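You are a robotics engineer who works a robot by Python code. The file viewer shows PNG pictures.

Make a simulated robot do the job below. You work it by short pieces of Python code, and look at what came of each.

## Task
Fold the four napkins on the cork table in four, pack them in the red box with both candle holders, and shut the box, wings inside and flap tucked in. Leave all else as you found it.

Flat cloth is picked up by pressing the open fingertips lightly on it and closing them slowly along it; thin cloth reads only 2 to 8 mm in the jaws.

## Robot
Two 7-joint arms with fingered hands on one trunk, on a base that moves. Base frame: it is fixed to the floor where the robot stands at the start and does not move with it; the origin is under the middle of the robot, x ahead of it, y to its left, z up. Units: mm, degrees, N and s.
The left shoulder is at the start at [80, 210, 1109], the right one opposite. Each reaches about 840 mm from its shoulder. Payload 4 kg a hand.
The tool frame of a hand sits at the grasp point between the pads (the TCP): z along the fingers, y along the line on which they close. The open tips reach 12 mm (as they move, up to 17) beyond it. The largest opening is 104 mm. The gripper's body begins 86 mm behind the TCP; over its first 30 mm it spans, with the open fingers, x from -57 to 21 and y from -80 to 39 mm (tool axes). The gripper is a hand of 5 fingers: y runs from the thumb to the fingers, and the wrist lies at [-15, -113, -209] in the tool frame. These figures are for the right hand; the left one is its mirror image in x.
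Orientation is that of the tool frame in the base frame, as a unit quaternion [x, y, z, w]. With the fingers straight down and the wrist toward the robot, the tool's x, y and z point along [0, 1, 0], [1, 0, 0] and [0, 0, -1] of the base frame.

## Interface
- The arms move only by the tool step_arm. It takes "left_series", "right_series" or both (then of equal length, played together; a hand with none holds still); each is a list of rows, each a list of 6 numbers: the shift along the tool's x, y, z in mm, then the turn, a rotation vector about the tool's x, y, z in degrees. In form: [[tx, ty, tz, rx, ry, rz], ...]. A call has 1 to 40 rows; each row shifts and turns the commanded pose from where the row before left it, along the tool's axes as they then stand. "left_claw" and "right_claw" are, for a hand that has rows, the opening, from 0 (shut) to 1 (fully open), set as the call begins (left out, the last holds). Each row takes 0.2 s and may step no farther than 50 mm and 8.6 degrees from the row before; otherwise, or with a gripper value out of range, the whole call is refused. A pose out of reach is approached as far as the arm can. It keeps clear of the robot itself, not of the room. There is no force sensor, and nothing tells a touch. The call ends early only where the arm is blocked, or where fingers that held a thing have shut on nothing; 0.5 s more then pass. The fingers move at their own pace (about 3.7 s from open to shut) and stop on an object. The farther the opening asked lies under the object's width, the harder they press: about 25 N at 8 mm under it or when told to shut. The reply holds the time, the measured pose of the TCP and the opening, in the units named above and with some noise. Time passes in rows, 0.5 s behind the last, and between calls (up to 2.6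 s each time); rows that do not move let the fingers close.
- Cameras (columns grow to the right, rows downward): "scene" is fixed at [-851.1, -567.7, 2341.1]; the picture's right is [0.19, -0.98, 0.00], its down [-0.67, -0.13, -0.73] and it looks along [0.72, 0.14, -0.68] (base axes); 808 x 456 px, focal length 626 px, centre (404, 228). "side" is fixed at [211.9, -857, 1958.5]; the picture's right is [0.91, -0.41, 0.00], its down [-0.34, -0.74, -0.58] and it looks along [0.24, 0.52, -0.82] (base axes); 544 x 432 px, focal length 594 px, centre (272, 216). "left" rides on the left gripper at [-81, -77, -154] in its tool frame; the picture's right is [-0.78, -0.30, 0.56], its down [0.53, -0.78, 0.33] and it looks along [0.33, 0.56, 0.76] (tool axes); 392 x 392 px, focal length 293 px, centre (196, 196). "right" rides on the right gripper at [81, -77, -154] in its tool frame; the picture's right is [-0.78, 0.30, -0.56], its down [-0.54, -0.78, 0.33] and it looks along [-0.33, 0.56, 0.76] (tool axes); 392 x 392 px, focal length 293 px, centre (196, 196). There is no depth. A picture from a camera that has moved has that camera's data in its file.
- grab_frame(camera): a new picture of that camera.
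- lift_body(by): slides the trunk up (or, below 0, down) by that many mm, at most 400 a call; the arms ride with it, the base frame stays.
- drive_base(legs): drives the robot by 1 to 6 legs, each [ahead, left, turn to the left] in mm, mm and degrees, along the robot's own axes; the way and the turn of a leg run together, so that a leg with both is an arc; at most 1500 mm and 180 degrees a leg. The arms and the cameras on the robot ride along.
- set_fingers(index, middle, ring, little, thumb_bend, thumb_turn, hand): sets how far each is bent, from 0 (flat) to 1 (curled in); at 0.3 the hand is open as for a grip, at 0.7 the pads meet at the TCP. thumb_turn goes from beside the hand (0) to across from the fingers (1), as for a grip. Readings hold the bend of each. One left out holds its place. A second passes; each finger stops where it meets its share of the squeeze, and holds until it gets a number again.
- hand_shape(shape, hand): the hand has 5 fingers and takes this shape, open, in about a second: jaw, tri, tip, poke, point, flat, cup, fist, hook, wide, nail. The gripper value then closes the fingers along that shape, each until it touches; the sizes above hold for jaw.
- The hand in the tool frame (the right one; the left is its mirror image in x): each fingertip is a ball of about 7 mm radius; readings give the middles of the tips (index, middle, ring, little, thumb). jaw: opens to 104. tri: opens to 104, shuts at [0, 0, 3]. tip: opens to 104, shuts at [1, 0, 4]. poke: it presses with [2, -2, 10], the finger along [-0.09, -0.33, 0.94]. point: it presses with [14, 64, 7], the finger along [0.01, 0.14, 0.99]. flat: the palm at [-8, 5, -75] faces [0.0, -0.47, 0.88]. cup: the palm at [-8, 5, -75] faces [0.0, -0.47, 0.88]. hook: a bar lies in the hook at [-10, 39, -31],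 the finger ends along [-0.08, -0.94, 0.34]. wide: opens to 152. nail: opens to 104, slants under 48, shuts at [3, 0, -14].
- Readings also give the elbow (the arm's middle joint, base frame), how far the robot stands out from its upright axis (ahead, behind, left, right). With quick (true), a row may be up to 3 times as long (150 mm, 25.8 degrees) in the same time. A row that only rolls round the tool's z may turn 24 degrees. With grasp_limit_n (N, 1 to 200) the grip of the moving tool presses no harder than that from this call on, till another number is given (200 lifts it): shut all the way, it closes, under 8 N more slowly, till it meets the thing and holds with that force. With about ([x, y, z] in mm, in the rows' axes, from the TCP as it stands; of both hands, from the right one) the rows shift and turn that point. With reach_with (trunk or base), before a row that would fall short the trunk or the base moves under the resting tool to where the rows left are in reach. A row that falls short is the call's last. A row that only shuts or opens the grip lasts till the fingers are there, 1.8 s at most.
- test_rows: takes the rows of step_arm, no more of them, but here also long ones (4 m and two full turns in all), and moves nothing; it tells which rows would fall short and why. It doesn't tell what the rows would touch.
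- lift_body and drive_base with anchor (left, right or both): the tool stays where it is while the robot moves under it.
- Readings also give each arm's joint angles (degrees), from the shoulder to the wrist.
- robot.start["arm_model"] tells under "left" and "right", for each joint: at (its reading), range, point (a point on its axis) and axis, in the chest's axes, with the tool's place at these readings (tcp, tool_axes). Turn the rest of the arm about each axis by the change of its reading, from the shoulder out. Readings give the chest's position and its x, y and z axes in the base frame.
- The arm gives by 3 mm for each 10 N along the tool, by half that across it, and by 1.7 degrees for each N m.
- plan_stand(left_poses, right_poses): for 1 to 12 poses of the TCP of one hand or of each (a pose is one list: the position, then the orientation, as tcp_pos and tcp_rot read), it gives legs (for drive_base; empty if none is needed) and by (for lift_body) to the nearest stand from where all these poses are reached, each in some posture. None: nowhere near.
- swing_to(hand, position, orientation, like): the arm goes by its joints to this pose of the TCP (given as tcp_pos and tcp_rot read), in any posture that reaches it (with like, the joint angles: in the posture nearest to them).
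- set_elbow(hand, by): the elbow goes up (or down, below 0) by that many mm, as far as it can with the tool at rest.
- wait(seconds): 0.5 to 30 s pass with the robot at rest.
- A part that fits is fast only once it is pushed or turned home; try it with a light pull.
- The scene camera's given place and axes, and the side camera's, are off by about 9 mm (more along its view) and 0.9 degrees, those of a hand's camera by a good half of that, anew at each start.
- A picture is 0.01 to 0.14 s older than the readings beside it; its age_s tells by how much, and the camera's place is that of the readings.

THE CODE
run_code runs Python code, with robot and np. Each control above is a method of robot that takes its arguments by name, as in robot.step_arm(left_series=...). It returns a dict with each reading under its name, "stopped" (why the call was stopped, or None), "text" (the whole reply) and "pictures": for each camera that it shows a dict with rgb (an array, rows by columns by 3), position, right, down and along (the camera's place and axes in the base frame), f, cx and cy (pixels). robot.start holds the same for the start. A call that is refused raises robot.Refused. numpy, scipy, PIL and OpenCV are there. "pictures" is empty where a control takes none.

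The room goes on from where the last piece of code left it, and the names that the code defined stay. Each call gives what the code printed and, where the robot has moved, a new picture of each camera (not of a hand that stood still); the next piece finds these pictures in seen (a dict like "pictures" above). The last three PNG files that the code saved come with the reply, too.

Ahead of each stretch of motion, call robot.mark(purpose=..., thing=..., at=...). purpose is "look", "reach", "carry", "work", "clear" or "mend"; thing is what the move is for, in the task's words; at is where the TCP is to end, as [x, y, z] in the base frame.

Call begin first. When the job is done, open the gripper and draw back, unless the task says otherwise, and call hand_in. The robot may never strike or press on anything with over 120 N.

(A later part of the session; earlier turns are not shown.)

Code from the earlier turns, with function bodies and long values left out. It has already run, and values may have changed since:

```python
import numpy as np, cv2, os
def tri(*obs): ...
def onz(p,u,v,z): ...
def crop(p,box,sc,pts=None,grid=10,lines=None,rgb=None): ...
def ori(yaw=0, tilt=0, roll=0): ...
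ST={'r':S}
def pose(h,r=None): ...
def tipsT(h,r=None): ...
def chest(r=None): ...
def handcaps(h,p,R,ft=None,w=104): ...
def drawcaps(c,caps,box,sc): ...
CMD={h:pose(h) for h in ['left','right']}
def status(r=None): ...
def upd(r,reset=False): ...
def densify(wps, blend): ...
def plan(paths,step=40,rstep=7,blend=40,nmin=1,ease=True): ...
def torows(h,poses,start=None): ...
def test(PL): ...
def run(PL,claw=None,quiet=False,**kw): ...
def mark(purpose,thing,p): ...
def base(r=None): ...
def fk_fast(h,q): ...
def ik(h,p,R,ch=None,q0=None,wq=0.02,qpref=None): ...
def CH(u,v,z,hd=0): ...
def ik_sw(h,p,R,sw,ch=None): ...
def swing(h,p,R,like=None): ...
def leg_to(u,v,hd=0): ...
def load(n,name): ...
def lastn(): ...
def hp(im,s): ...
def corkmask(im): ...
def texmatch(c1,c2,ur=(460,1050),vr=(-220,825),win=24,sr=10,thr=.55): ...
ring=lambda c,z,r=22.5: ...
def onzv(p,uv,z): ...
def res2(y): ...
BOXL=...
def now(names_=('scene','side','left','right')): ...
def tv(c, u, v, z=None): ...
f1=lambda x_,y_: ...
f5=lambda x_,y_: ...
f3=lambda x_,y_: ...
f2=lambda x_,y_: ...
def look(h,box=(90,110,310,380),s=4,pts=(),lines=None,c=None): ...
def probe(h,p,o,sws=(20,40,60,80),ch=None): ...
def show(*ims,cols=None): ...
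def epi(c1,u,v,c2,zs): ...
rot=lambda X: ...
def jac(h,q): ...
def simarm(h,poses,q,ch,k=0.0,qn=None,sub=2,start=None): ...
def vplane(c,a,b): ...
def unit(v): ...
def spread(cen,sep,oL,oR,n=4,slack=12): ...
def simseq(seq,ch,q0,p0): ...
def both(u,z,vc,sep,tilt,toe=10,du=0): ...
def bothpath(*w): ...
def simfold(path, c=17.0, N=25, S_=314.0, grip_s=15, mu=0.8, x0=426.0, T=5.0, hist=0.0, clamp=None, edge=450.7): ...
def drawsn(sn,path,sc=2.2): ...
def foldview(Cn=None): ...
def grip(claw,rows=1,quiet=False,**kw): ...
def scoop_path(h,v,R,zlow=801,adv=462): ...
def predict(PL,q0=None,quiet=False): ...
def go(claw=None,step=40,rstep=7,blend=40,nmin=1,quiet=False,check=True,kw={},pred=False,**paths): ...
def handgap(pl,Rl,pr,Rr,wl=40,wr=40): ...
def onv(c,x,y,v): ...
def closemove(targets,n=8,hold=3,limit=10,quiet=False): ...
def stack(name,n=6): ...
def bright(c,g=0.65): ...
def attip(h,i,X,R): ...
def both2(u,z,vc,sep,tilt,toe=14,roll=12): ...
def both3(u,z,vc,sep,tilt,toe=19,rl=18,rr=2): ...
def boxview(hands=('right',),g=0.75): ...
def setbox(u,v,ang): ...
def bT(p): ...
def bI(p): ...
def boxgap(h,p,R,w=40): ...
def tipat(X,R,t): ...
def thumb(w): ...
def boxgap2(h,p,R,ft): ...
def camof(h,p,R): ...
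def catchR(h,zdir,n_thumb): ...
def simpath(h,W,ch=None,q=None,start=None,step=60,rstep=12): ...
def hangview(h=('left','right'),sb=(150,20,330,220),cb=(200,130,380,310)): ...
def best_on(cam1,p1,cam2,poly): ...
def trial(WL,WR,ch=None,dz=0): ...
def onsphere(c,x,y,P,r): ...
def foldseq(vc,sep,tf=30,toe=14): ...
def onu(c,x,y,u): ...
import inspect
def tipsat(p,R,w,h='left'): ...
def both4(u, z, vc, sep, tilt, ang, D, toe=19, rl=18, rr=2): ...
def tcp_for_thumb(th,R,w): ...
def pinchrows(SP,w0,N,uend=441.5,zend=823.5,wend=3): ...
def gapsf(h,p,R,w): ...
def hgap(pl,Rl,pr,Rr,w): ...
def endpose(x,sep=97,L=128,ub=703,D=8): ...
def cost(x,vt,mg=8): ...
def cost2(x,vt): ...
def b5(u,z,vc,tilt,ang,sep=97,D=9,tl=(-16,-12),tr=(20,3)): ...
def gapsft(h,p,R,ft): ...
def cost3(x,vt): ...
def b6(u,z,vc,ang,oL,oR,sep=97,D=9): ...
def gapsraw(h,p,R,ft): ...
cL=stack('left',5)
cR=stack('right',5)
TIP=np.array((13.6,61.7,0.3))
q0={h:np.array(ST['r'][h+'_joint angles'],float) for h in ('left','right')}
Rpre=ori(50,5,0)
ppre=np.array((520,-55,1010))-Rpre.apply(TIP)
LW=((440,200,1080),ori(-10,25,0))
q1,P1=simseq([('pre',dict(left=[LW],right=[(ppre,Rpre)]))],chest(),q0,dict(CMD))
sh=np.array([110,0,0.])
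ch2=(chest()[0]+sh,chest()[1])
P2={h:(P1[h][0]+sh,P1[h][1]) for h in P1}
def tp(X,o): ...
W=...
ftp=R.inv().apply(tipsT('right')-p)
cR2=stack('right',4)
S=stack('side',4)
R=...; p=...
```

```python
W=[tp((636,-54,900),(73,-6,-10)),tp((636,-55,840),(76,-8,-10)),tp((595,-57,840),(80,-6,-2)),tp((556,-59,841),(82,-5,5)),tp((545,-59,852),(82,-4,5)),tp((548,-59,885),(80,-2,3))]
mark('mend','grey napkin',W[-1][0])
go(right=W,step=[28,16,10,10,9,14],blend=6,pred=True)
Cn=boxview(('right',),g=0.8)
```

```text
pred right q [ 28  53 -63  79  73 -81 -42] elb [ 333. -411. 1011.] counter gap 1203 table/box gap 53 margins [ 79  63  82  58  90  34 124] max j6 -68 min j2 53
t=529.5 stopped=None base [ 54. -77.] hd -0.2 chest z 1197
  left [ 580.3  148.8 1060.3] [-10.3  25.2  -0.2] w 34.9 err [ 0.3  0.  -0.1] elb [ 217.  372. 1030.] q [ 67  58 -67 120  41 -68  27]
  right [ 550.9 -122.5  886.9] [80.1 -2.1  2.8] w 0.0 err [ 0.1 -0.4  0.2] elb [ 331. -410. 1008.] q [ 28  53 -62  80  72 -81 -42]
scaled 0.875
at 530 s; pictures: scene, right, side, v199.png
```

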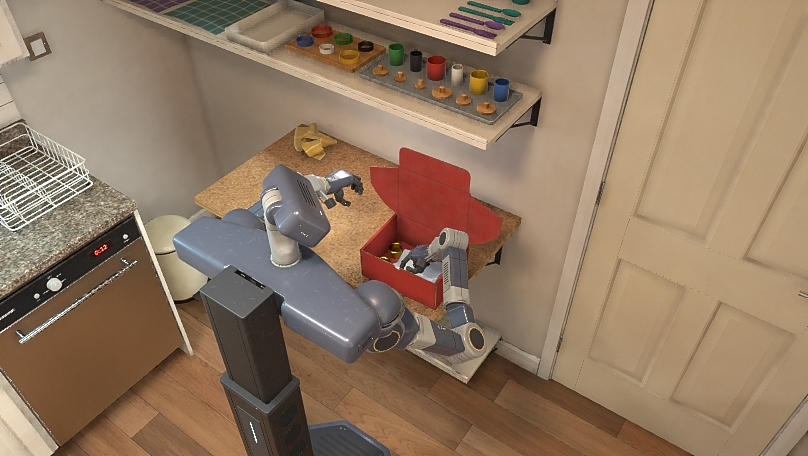

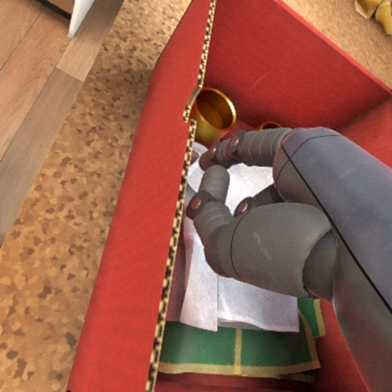

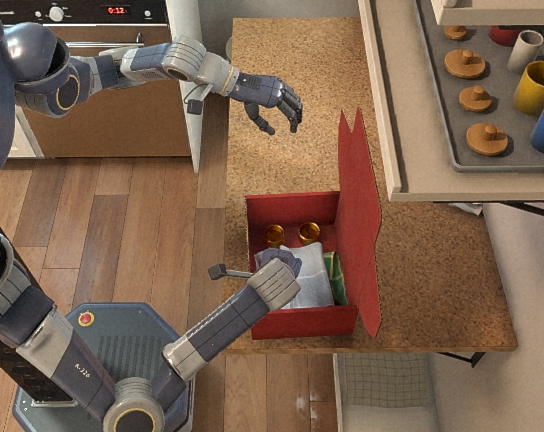

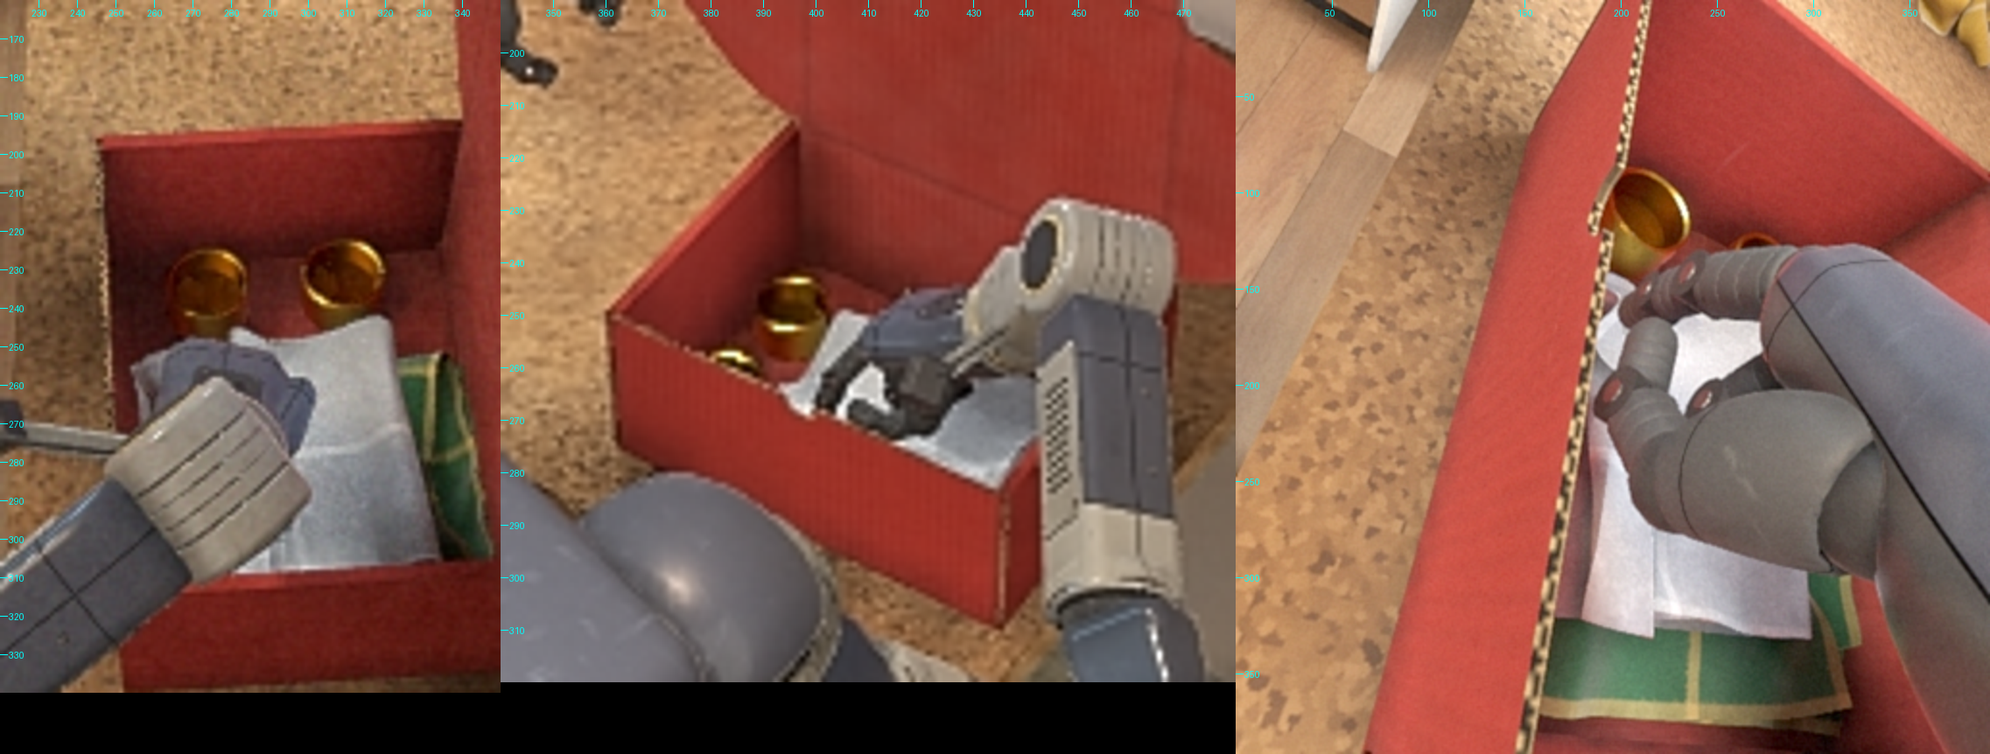

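```python
S=stack('side',6);cR3=stack('right',6);C=stack('scene',6)
show(crop(bright(S,1),(245,232,335,315),10,grid=5),crop(bright(cR3,1.2),(160,120,320,350),4,grid=20))
show(crop(bright(C,1.5),(385,240,450,290),16,grid=5))
```

```text
at 530 s; pictures: v200.png, v201.png
```

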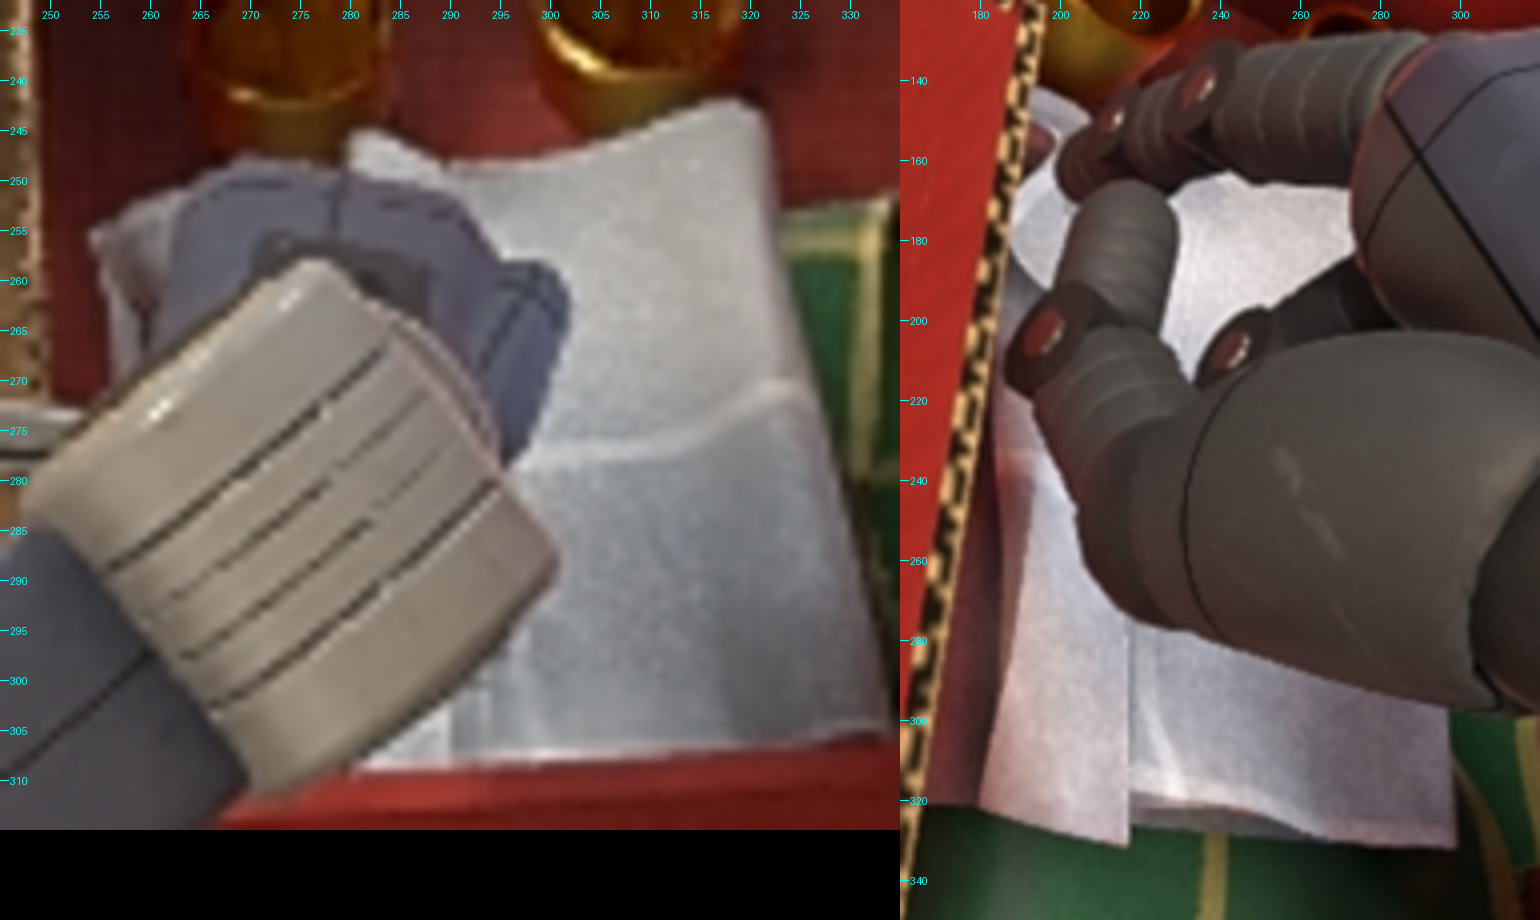

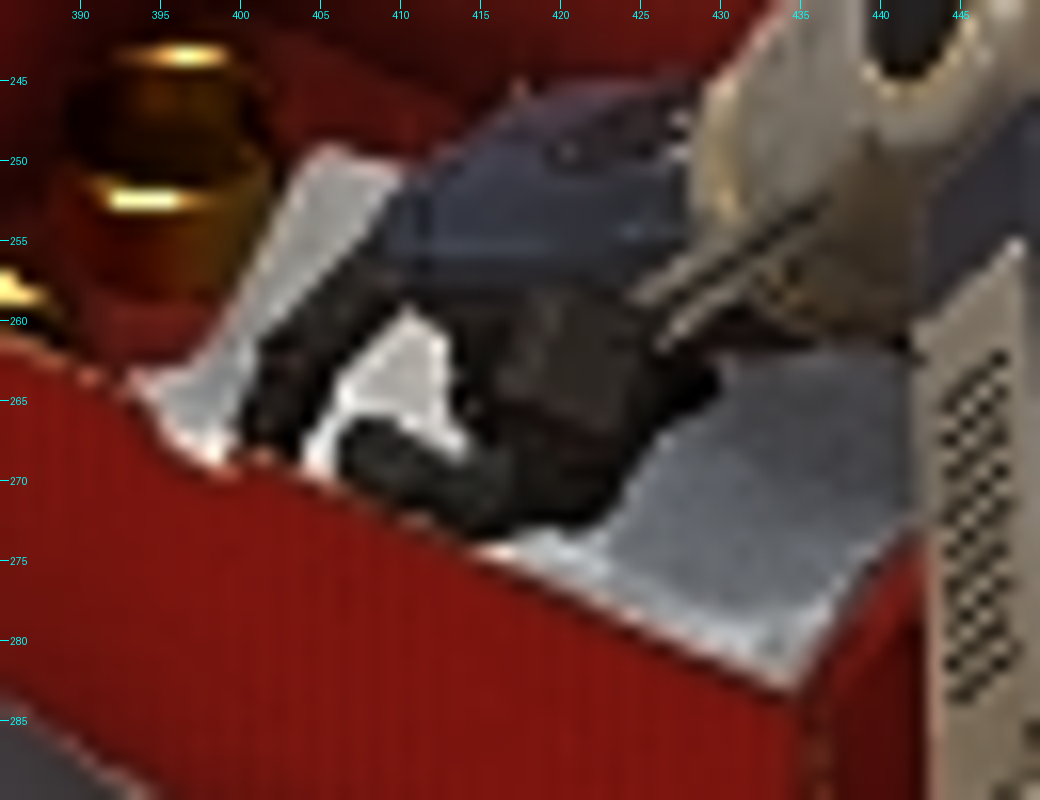

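```python
W=[tp((570,-60,930),(72,0,0)),tp((632,-62,965),(58,2,-4))]
mark('mend','grey napkin',W[-1][0])
go(right=W,step=[22,26],pred=True)
S=stack('side',6);cR4=stack('right',6);C=stack('scene',6)
show(crop(bright(S,1),(245,232,335,315),10,grid=5),crop(bright(cR4,1.3),(0,130,230,392),3.4,grid=20))
```

```text
pred right q [ 26  59 -57  85  61 -76 -18] elb [ 354. -410. 1035.] counter gap 1224 table/box gap 63 margins [ 78  65  86  62  92  34 132] max j6 -76 min j2 53
t=531.1 stopped=None base [ 54. -77.] hd -0.2 chest z 1197
  left [ 580.3  148.9 1060.2] [-10.3  25.2  -0.2] w 34.9 err [ 0.4  0.2 -0.2] elb [ 217.  372. 1030.] q [ 67  58 -67 121  40 -68  27]
  right [ 611.  -121.6  964.2] [57.8  2.2 -3.9] w 0.0 err [ 0.  -0.1  0.1] elb [ 352. -413. 1035.] q [ 26  59 -58  85  61 -76 -18]
at 531 s; pictures: scene, right, side, v202.png
```

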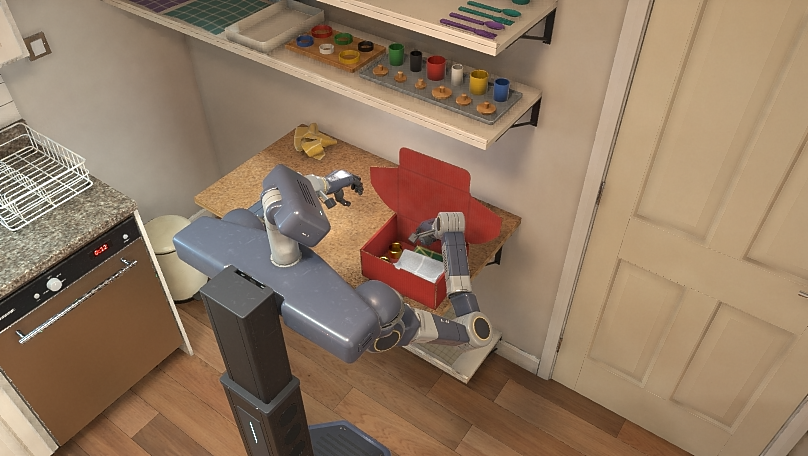

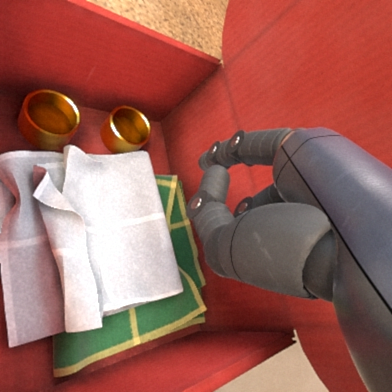

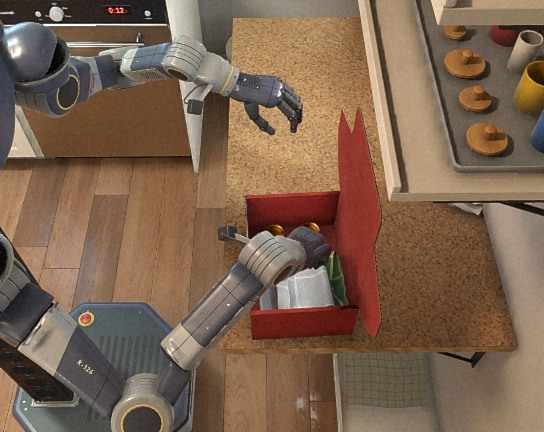

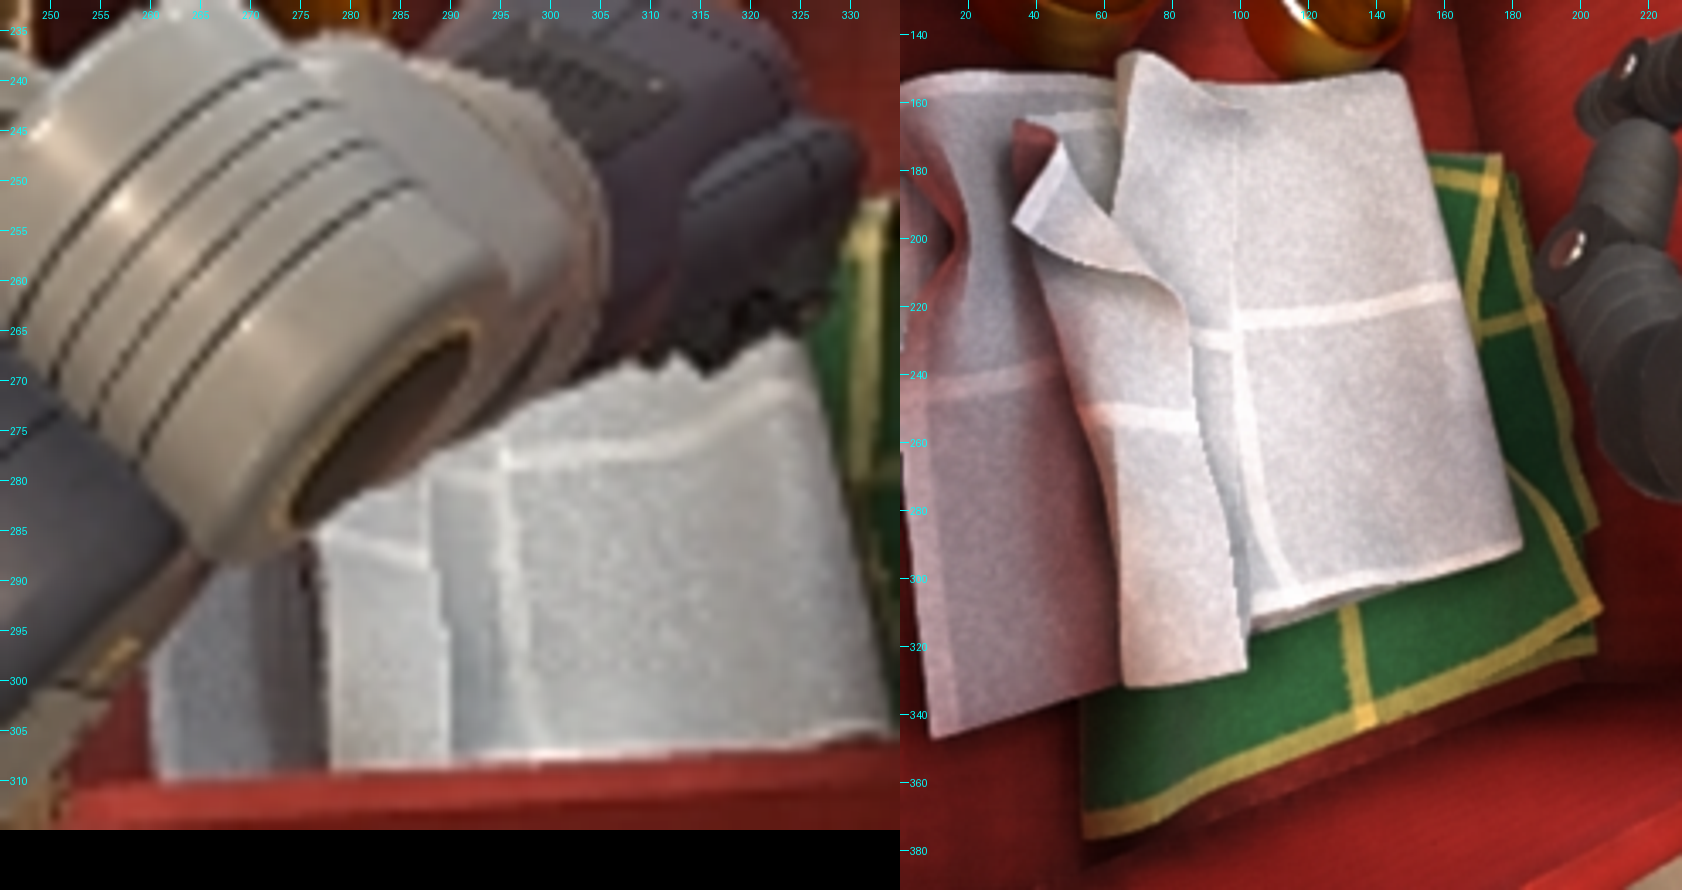

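```python
print('junction',tri((cR4,99,224),(S,295.5,278)))
print('top flap stripe',tri((cR4,91,229.5),(S,291.5,280)))
print('2nd lip stripe',tri((cR4,87,254),(S,288,287.5)),'2nd fold',tri((cR4,54,250),(S,277,285.5)))
print('mid',tri((cR4,135,221.5),(S,312,276.3)))
for p in [(102,162),(98,190),(68,146),(64,190),(34,195),(82,215),(102,326),(66,331),(10,345),(15,243)]: print(p,onz(cR4,*p,835).round(0))
show(crop(bright(stack('right',12),1.8),(0,135,140,345),6.5,grid=10))
```

```text
junction (array([608.7, -70.4, 825.4]), [0.2, 0.2])
top flap stripe (array([599.8, -76.3, 827.3]), [0.2, 0.2])
2nd lip stripe (array([ 591. , -100.6,  838.6]), [0.6, 0.6]) 2nd fold (array([566.7, -93.9, 833.8]), [2.0, 2.0])
mid (array([644.2, -69.9, 831.9]), [0.2, 0.2])
(102, 162) [612.  -8. 835.]
(98, 190) [606. -39. 835.]
(68, 146) [580.   4. 835.]
(64, 190) [574. -41. 835.]
(34, 195) [550. -47. 835.]
(82, 215) [589. -64. 835.]
(102, 326) [ 601. -162.  835.]
(66, 331) [ 572. -160.  835.]
(10, 345) [ 534. -161.  835.]
(15, 243) [536. -88. 835.]
at 531 s; pictures: v203.png
```

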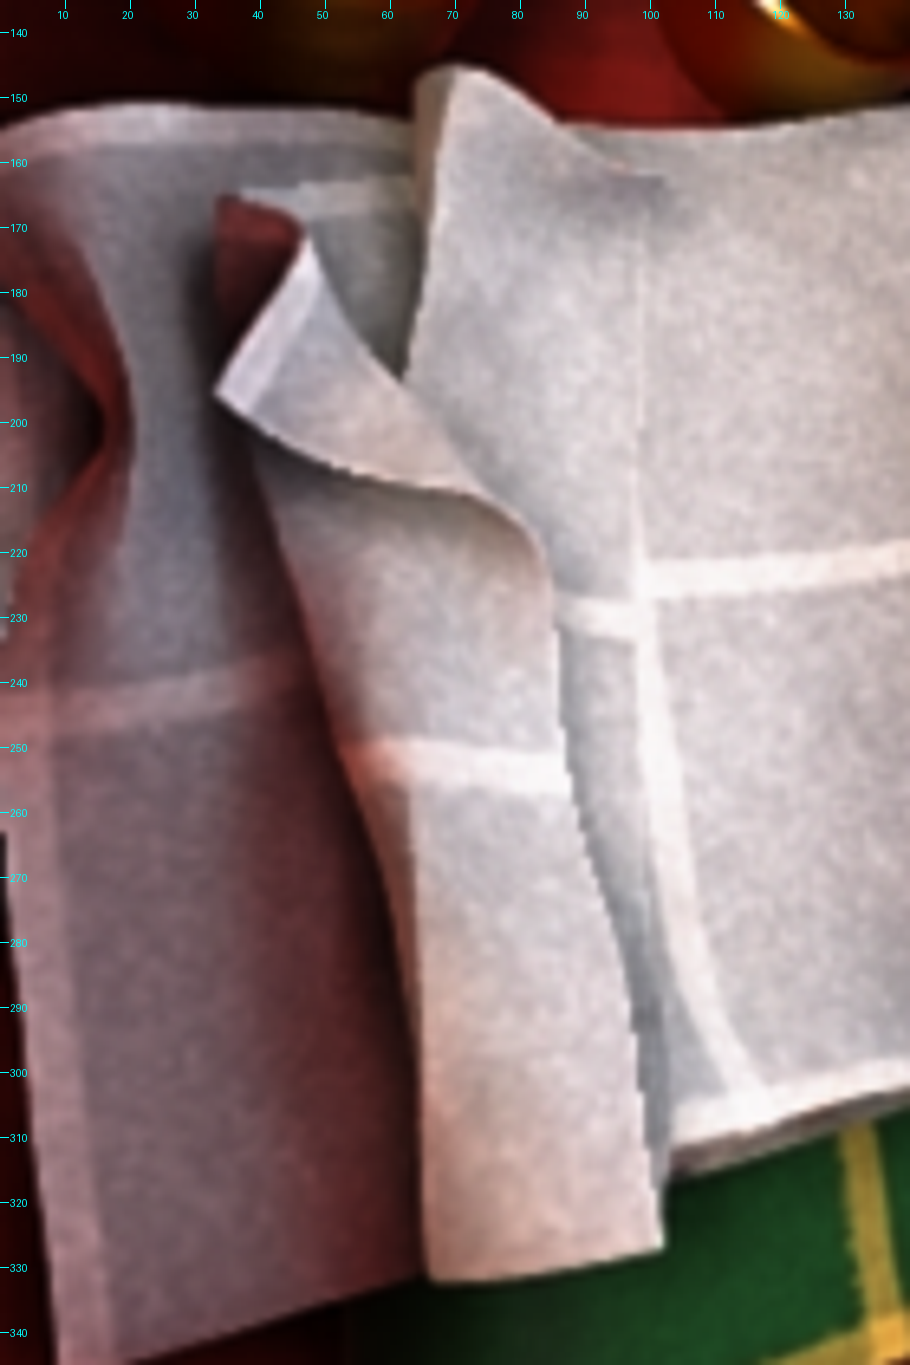

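```python
W=[tp((608,-68,885),(74,-6,-6)),tp((605,-69,832.8),(78,-7,-5)),tp((575,-70,832.8),(80,-6,0)),tp((550,-71,833.5),(82,-5,5)),tp((542,-71,846),(82,-4,5)),tp((560,-68,905),(76,-2,2)),tp((632,-62,975),(58,2,-4))]
for p,R in W: print(p.round(0),gapsft('right',p,R,ftp))
mark('mend','grey napkin',W[4][0])
go(right=W,step=[26,12,7,8,8,20,28],blend=4,pred=True)
S=stack('side',6);cR4=stack('right',6)
show(crop(bright(S,1),(245,232,335,315),10,grid=5),crop(bright(cR4,1.3),(0,130,230,392),3.4,grid=20))
```

```text
[ 603. -130.  893.] {'front': 56, 'left': 123, 'right': 29, 'back': 55, 'lid': 51, 'floor': 55}
[ 605. -132.  842.] {'front': 49, 'left': 123, 'right': 21, 'back': 46, 'lid': 52, 'floor': 3}
[ 578. -133.  840.] {'front': 36, 'left': 123, 'right': 18, 'back': 67, 'lid': 74, 'floor': 3}
[ 555. -134.  838.] {'front': 20, 'left': 123, 'right': 15, 'back': 84, 'lid': 87, 'floor': 4}
[ 547. -134.  849.] {'front': 11, 'left': 123, 'right': 15, 'back': 93, 'lid': 96, 'floor': 16}
[ 558. -131.  907.] {'front': 25, 'left': 120, 'right': 32, 'back': 93, 'lid': 88, 'floor': 75}
[ 611. -122.  974.] {'front': 100, 'left': 123, 'right': 92, 'back': 78, 'lid': 45, 'floor': 145}
 pred right q [ 27  61 -58  85  62 -76 -17] elb [ 358. -413. 1043.] counter gap 1212 table/box gap 57 margins [ 77  63  82  62  91  34 123] max j6 -72 min j2 51
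t=536.1 stopped=None base [ 54. -77.] hd -0.2 chest z 1197
  left [ 580.3  148.9 1060.3] [-10.3  25.2  -0.2] w 34.9 err [ 0.3  0.1 -0.1] elb [ 217.  372. 1030.] q [ 67  58 -67 121  41 -68  27]
  right [ 611.1 -121.1  974.2] [57.8  2.  -4.1] w 0.0 err [0.1 0.4 0.1] elb [ 357. -414. 1042.] q [ 26  61 -58  85  62 -77 -16]
at 536 s; pictures: scene, right, side, v204.png
```

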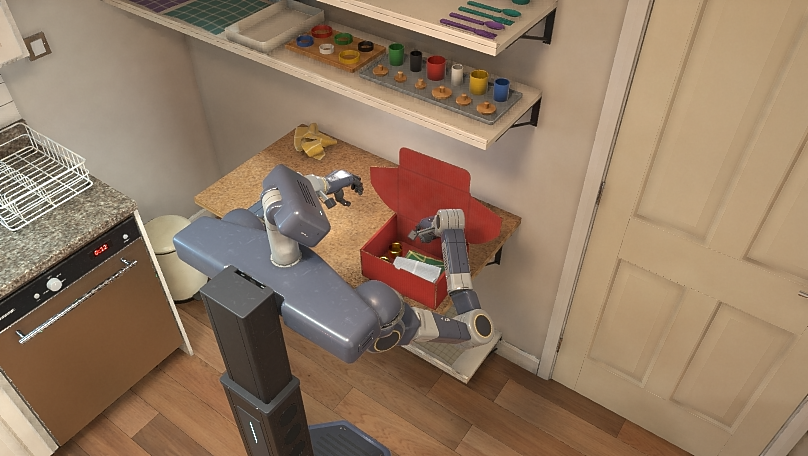

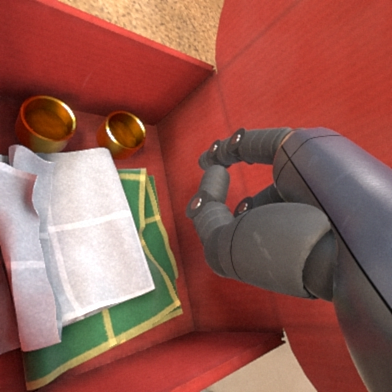

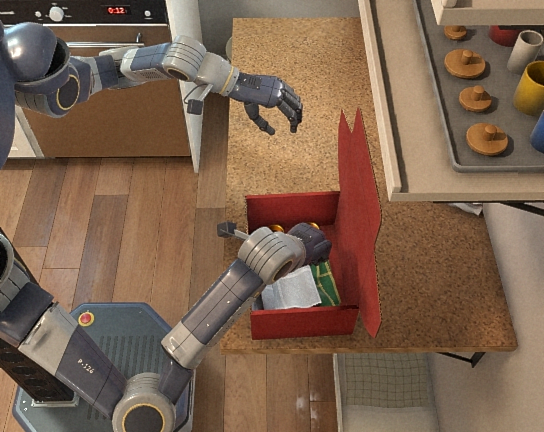

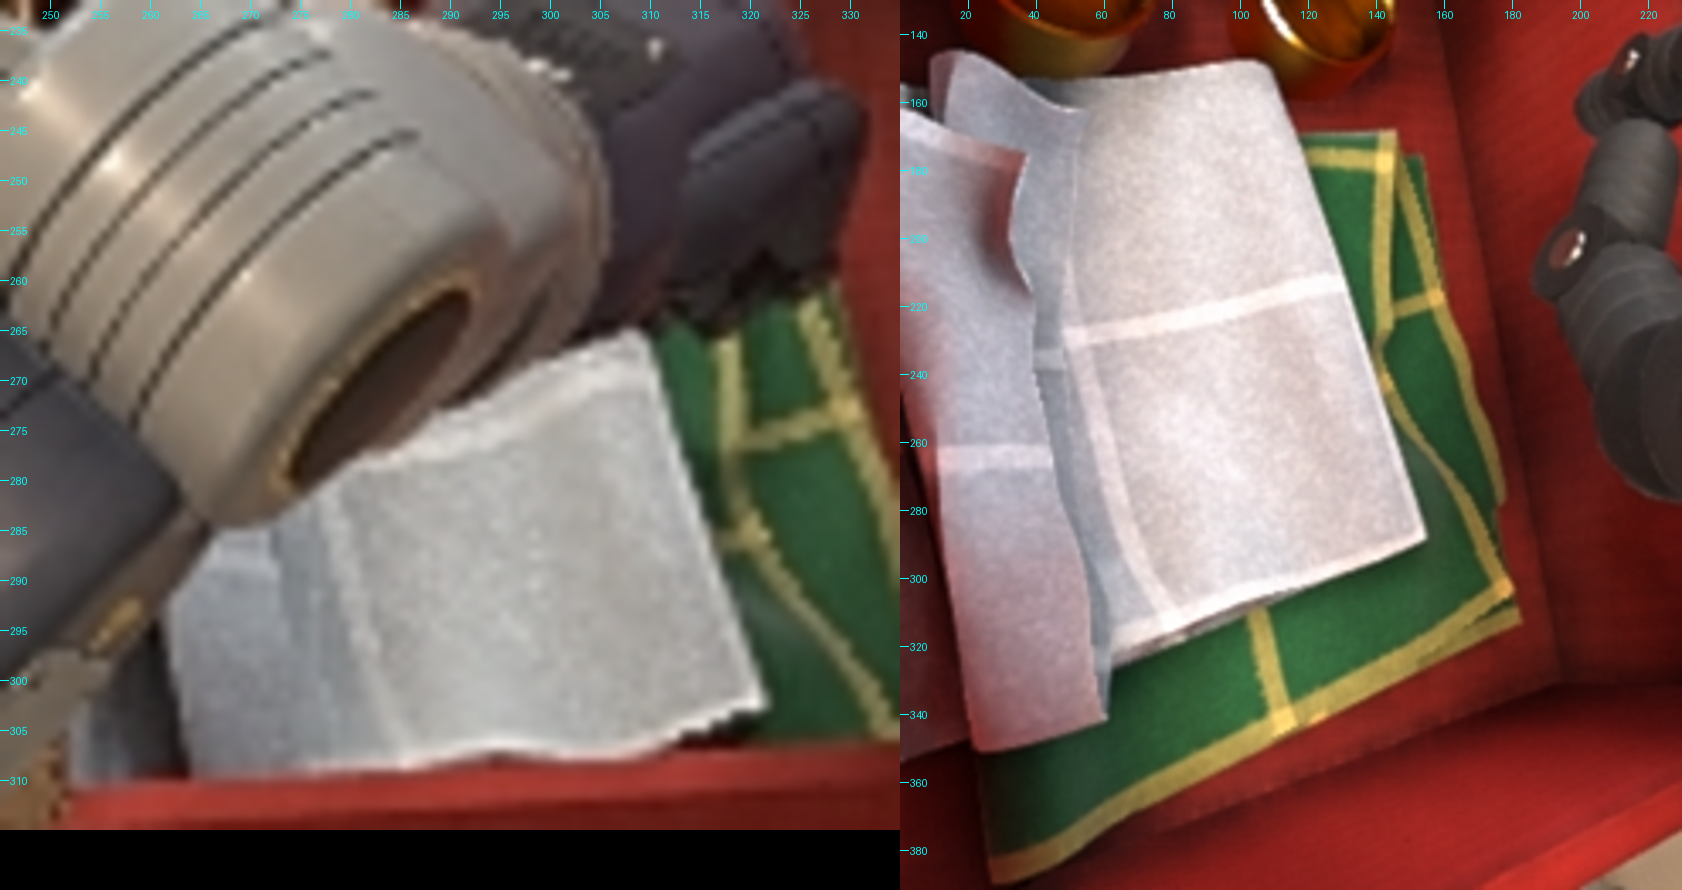

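```python
cR5=stack('right',10)
print('junction',tri((cR5,50,229),(S,278,278.5)),'closed R',tri((cR5,154.5,288.5),(S,321.8,302.5)),'closed stripe',tri((cR5,131,213),(S,310,269)))
print('green',tri((cR5,160,217),(S,330,272.5)))
for k,p,z in [('closed L',(108,149),840),('flap corner L',(55,163),826),('loop L',(12,146),840),('flap R corner',(61,341),850),('fold R',(22,351),845),('lying R edge',(62,322),840),('green TL',(145,168),835),('green BL2',(154,176),830),('green BR',(182,313),828),('green FR',(28,389),828),('wall back floor',(194,329),822),('wall back floor',(159,135),822)]: print(k,onz(cR5,*p,z).round(0))
show(crop(bright(cR5,1.5),(0,80,215,392),4.2,grid=20,lines=[[bT(p) for p in l] for l in BOXL]))
```

```text
junction (array([569.5, -70.7, 822.3]), [1.9, 1.9]) closed R (array([ 659.8, -138.4,  841.6]), [1.0, 1.0]) closed stripe (array([639.1, -61.3, 846.8]), [0.8, 0.8])
green (array([683.4, -61.3, 831.6]), [0.2, 0.2])
closed L [623.  11. 840.]
flap corner L [573.  -6. 826.]
loop L [535.  -2. 840.]
flap R corner [ 567. -166.  850.]
fold R [ 542. -166.  845.]
lying R edge [ 571. -153.  840.]
green TL [669.  -3. 835.]
green BL2 [683. -10. 830.]
green BR [ 698. -169.  828.]
green FR [ 549. -195.  828.]
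wall back floor [ 716. -190.  822.]
wall back floor [705.  55. 822.]
at 536 s; pictures: v205.png
```

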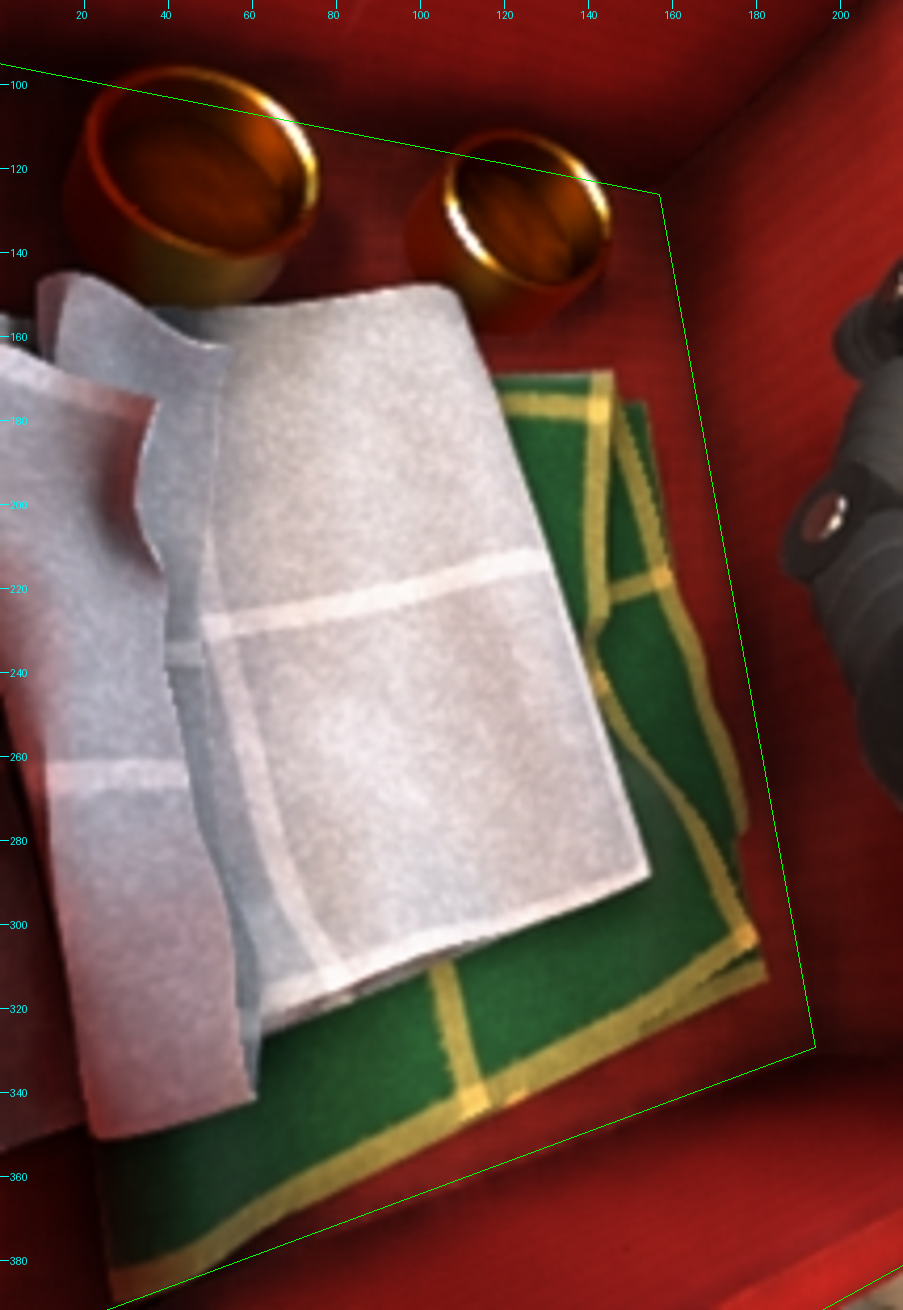

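```python
W=[tp((594,-68,880),(70,-6,-6)),tp((592,-69,832.3),(72,-7,-8)),tp((612,-68,832.3),(72,-7,-8)),tp((628,-67,832.3),(72,-7,-8)),tp((630,-67,860),(70,-6,-7)),tp((630,-64,975),(58,2,-4))]
for p,R in W: print(p.round(0),gapsft('right',p,R,ftp))
mark('mend','grey napkin',W[3][0])
go(right=W,step=[26,12,7,7,10,26],blend=3,pred=True)
S=stack('side',6);cR5=stack('right',8)
show(crop(bright(S,1),(245,232,350,315),9,grid=5),crop(bright(cR5,1.5),(0,80,215,392),3.2,grid=20,lines=[[bT(p) for p in l] for l in BOXL]))
```

```text
[ 585. -130.  888.] {'front': 36, 'left': 122, 'right': 29, 'back': 69, 'lid': 68, 'floor': 50}
[ 585. -131.  842.] {'front': 29, 'left': 123, 'right': 25, 'back': 68, 'lid': 73, 'floor': 2}
[ 605. -130.  842.] {'front': 48, 'left': 123, 'right': 25, 'back': 48, 'lid': 53, 'floor': 2}
[ 621. -129.  842.] {'front': 43, 'left': 123, 'right': 25, 'back': 32, 'lid': 38, 'floor': 2}
[ 621. -129.  868.] {'front': 67, 'left': 123, 'right': 24, 'back': 31, 'lid': 33, 'floor': 30}
[ 609. -124.  974.] {'front': 99, 'left': 125, 'right': 91, 'back': 80, 'lid': 47, 'floor': 145}
 pred right q [ 27  61 -58  85  62 -77 -17] elb [ 356. -415. 1042.] counter gap 1211 table/box gap 56 margins [ 78  63  78  62 102  38 133] max j6 -68 min j2 51
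t=540.7 stopped=None base [ 54. -77.] hd -0.2 chest z 1196
  left [ 580.3  148.8 1060.3] [-10.3  25.2  -0.2] w 34.9 err [ 0.3  0.  -0.1] elb [ 217.  372. 1030.] q [ 67  58 -67 121  41 -68  27]
  right [ 609. -124.  974.] [58.   1.8 -4.2] w 0.0 err [ 0.  -0.5 -0.1] elb [ 356. -417. 1042.] q [ 27  61 -58  86  62 -77 -17]
at 541 s; pictures: scene, right, side, v206.png
```

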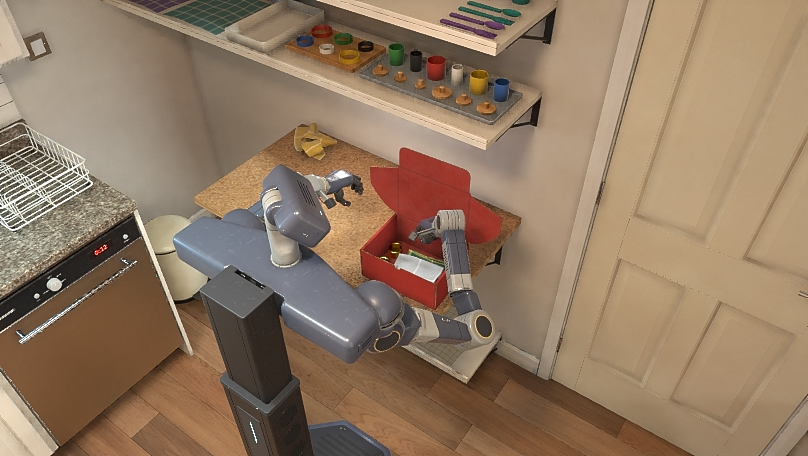

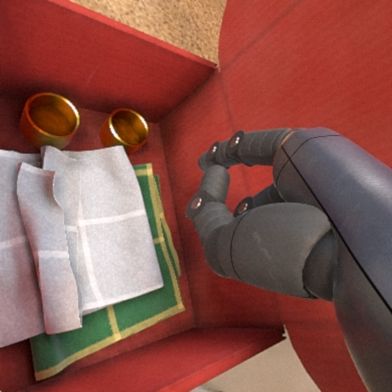

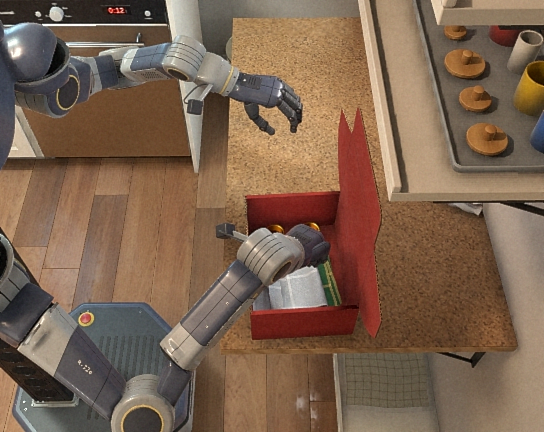

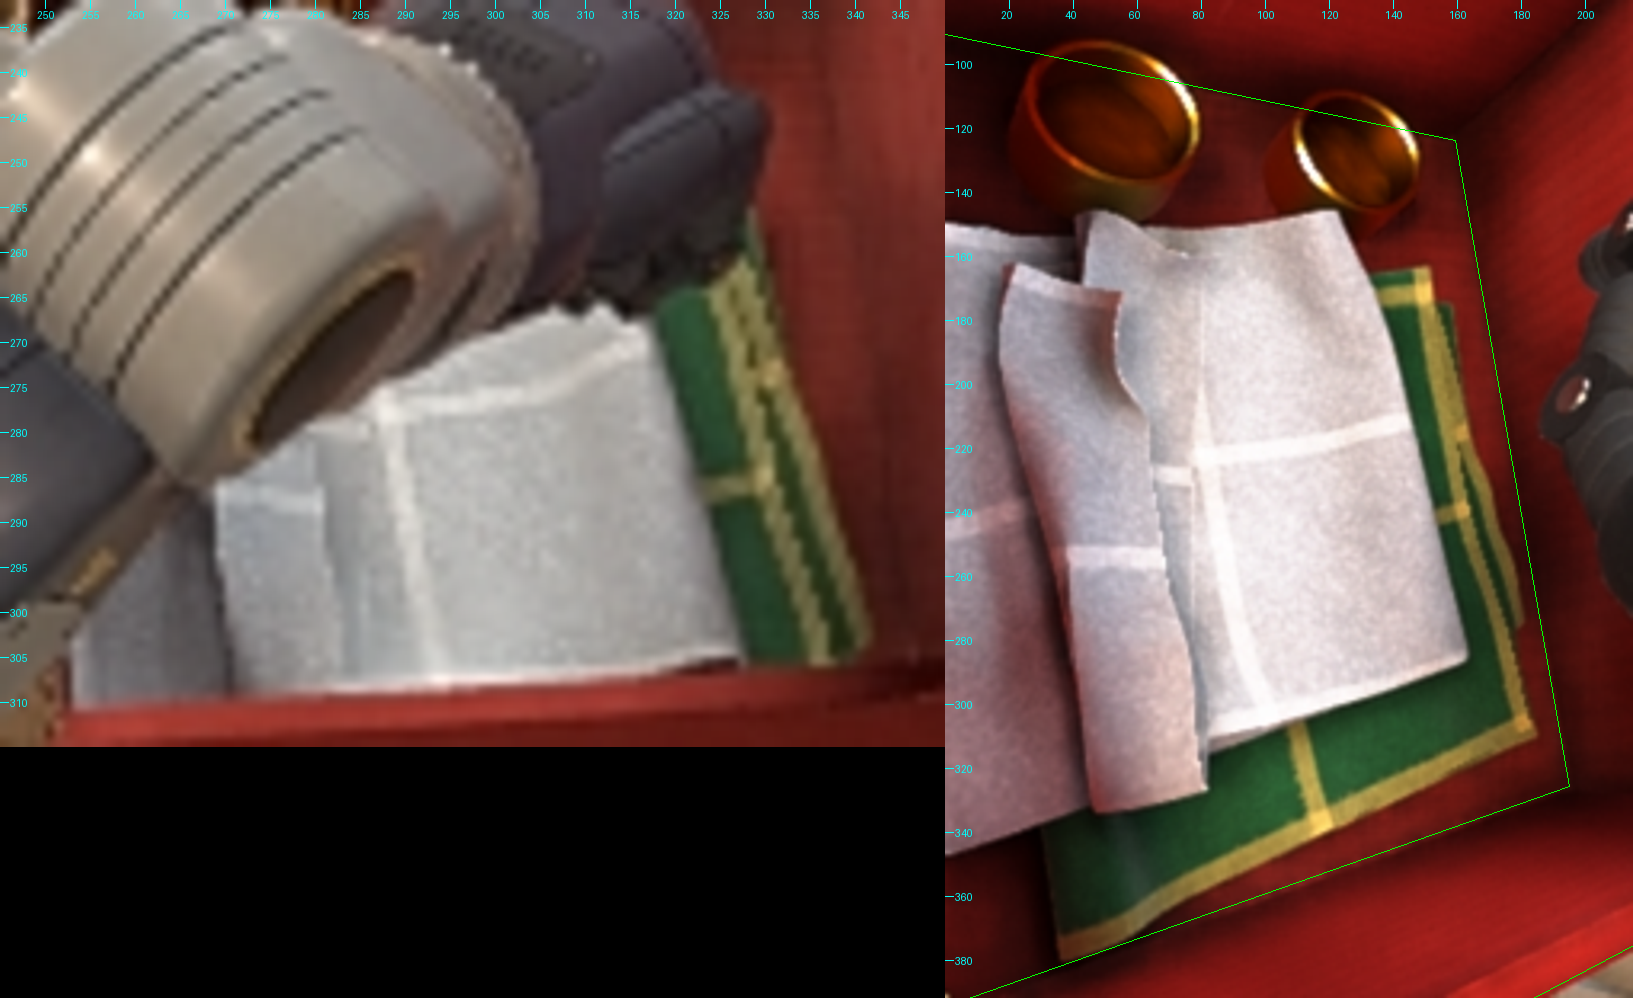

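```python
TIPL=TIP*np.array([-1,1,1]);ftpL=ftp*np.array([-1,1,1])
def tpl(X,o): R=ori(*o);return (np.array(X,float)-R.apply(TIPL),R)
RW=((490,-290,1065),ori(28,12,0))
q0={h:np.array(ST['r'][h+'_joint angles'],float) for h in ('left','right')}
WLs=[tpl((610,-100,1010),(-55,0,0)),tpl((606,-150,900),(-72,-6,0)),tpl((604,-152,838),(-76,-8,0)),tpl((560,-148,838),(-80,-8,-3)),tpl((548,-120,838),(-82,-10,-5)),tpl((548,-30,836),(-82,-12,-5))]
for p,R in WLs: print(p.round(0),gapsft('left',p,R,ftpL),round(hgap(p,R,*RW,0)))
simseq([('pre',dict(left=WLs[:1],right=[RW])),('down',dict(left=WLs[1:3])),('push',dict(left=WLs[3:5])),('slide',dict(left=WLs[5:]))],chest(),q0,dict(CMD));
```

```text
[ 586.  -42. 1010.] {'front': 111, 'left': 138, 'right': 110, 'back': 116, 'lid': 60, 'floor': 180} 192
[600. -87. 907.] {'front': 65, 'left': 111, 'right': 37, 'back': 55, 'lid': 45, 'floor': 70} 185
[602. -89. 847.] {'front': 61, 'left': 88, 'right': 35, 'back': 41, 'lid': 47, 'floor': 8} 204
[563. -85. 846.] {'front': 29, 'left': 82, 'right': 41, 'back': 77, 'lid': 77, 'floor': 8} 204
[554. -58. 848.] {'front': 20, 'left': 65, 'right': 69, 'back': 84, 'lid': 73, 'floor': 8} 220
[554.  32. 848.] {'front': 25, 'left': -10, 'right': 159, 'back': 79, 'lid': 68, 'floor': 6} 291
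pre      left  q [ 30  75 -69  88  75 -73  -2] elb [ 380  296 1113] minz 1036 maxv 375 marg [ 42  49  78  28  89  42 146] j6max -68 j2min 59
pre      right q [ 62  52 -46 123  65 -94   4] elb [ 228 -492 1003] minz 1003 maxv -423 marg [ 45  64  89  24  99  21 157] j6max -77 j2min 52
down     left  q [ 13  66 -77  61  79 -64 -35] elb [ 397  219 1067] minz 1067 maxv 288 marg [ 79  50  70  59  85  43 137] j6max -64 j2min 66
push     left  q [ 20  64 -79  69  82 -72 -38] elb [ 381  249 1060] minz 1059 maxv 249 marg [ 87  59  68  61  82  43 134] j6max -65 j2min 64
slide    left  q [ 33  64 -80  73  83 -77 -46] elb [ 351  299 1059] minz 1059 maxv 299 marg [ 74  60  67  68  81  38 126] j6max -73 j2min 64
at 541 s; pictures: none, as the robot has not moved
```

```python
Wl=[tpl((612,-125,985),(-60,-2,0))]
PL=plan(dict(left=Wl,right=[RW]),step=34)
print(min(hgap(*a,*b,35) for a,b in zip(PL['left'],PL['right'])),min(min(gapsf('left',p,R,35).values()) for p,R in PL['left']),min(min(gapsft('right',p,R,ftp).values()) for p,R in PL['right']))
mark('mend','grey napkin',WLs[2][0])
go(left=Wl,right=[RW],step=34,pred=True)
upd(robot.hand_shape(shape='point',hand='left'),True)
p,R=pose('left');ftpL=R.inv().apply(tipsT('left')-p);print(ftpL.round(1))
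cL5=stack('left',8);cR6=stack('right',6)
show(crop(bright(cL5,1.2),(160,80,392,392),3.2,grid=20,lines=[[bT(p) for p in l] for l in BOXL]),crop(bright(cR6,1.2),(0,0,392,392),2.5,grid=20))
```

```text
167.51498318571595 51.72361412549685 54
 pred left q [ 24  75 -71  81  76 -71  -8] elb [ 392.  273. 1112.] counter gap 450 table/box gap 220 margins [ 42  49  76  28  88  44 146] max j6 -68 min j2 59
 pred right q [ 62  52 -46 123  65 -94   4] elb [ 228. -492. 1003.] counter gap 1240 table/box gap 69 margins [ 45  64  89  24  99  21 157] max j6 -77 min j2 52
t=543.2 stopped=None base [ 54. -77.] hd -0.2 chest z 1196
  left [592.7 -66.1 987.8] [-59.8  -2.1   0.1] w 34.9 err [-0.3 -1.3  0.3] elb [ 390.  272. 1112.] q [ 25  75 -71  82  76 -72  -8]
  right [ 489.8 -290.8 1064.1] [28.  12.2 -0.1] w 0.0 err [-0.2 -0.8 -0.9] elb [ 227. -493. 1001.] q [ 62  52 -46 124  64 -94   4]
[[-13.3  62.7  -0.4]
 [ 10.   -7.8 -54.9]
 [ 25.6 -10.8 -57.4]
 [ 37.4  -9.7 -61.5]
 [-18.2  32.9 -27.7]]
at 545 s; pictures: scene, right, left, side, v207.png
```

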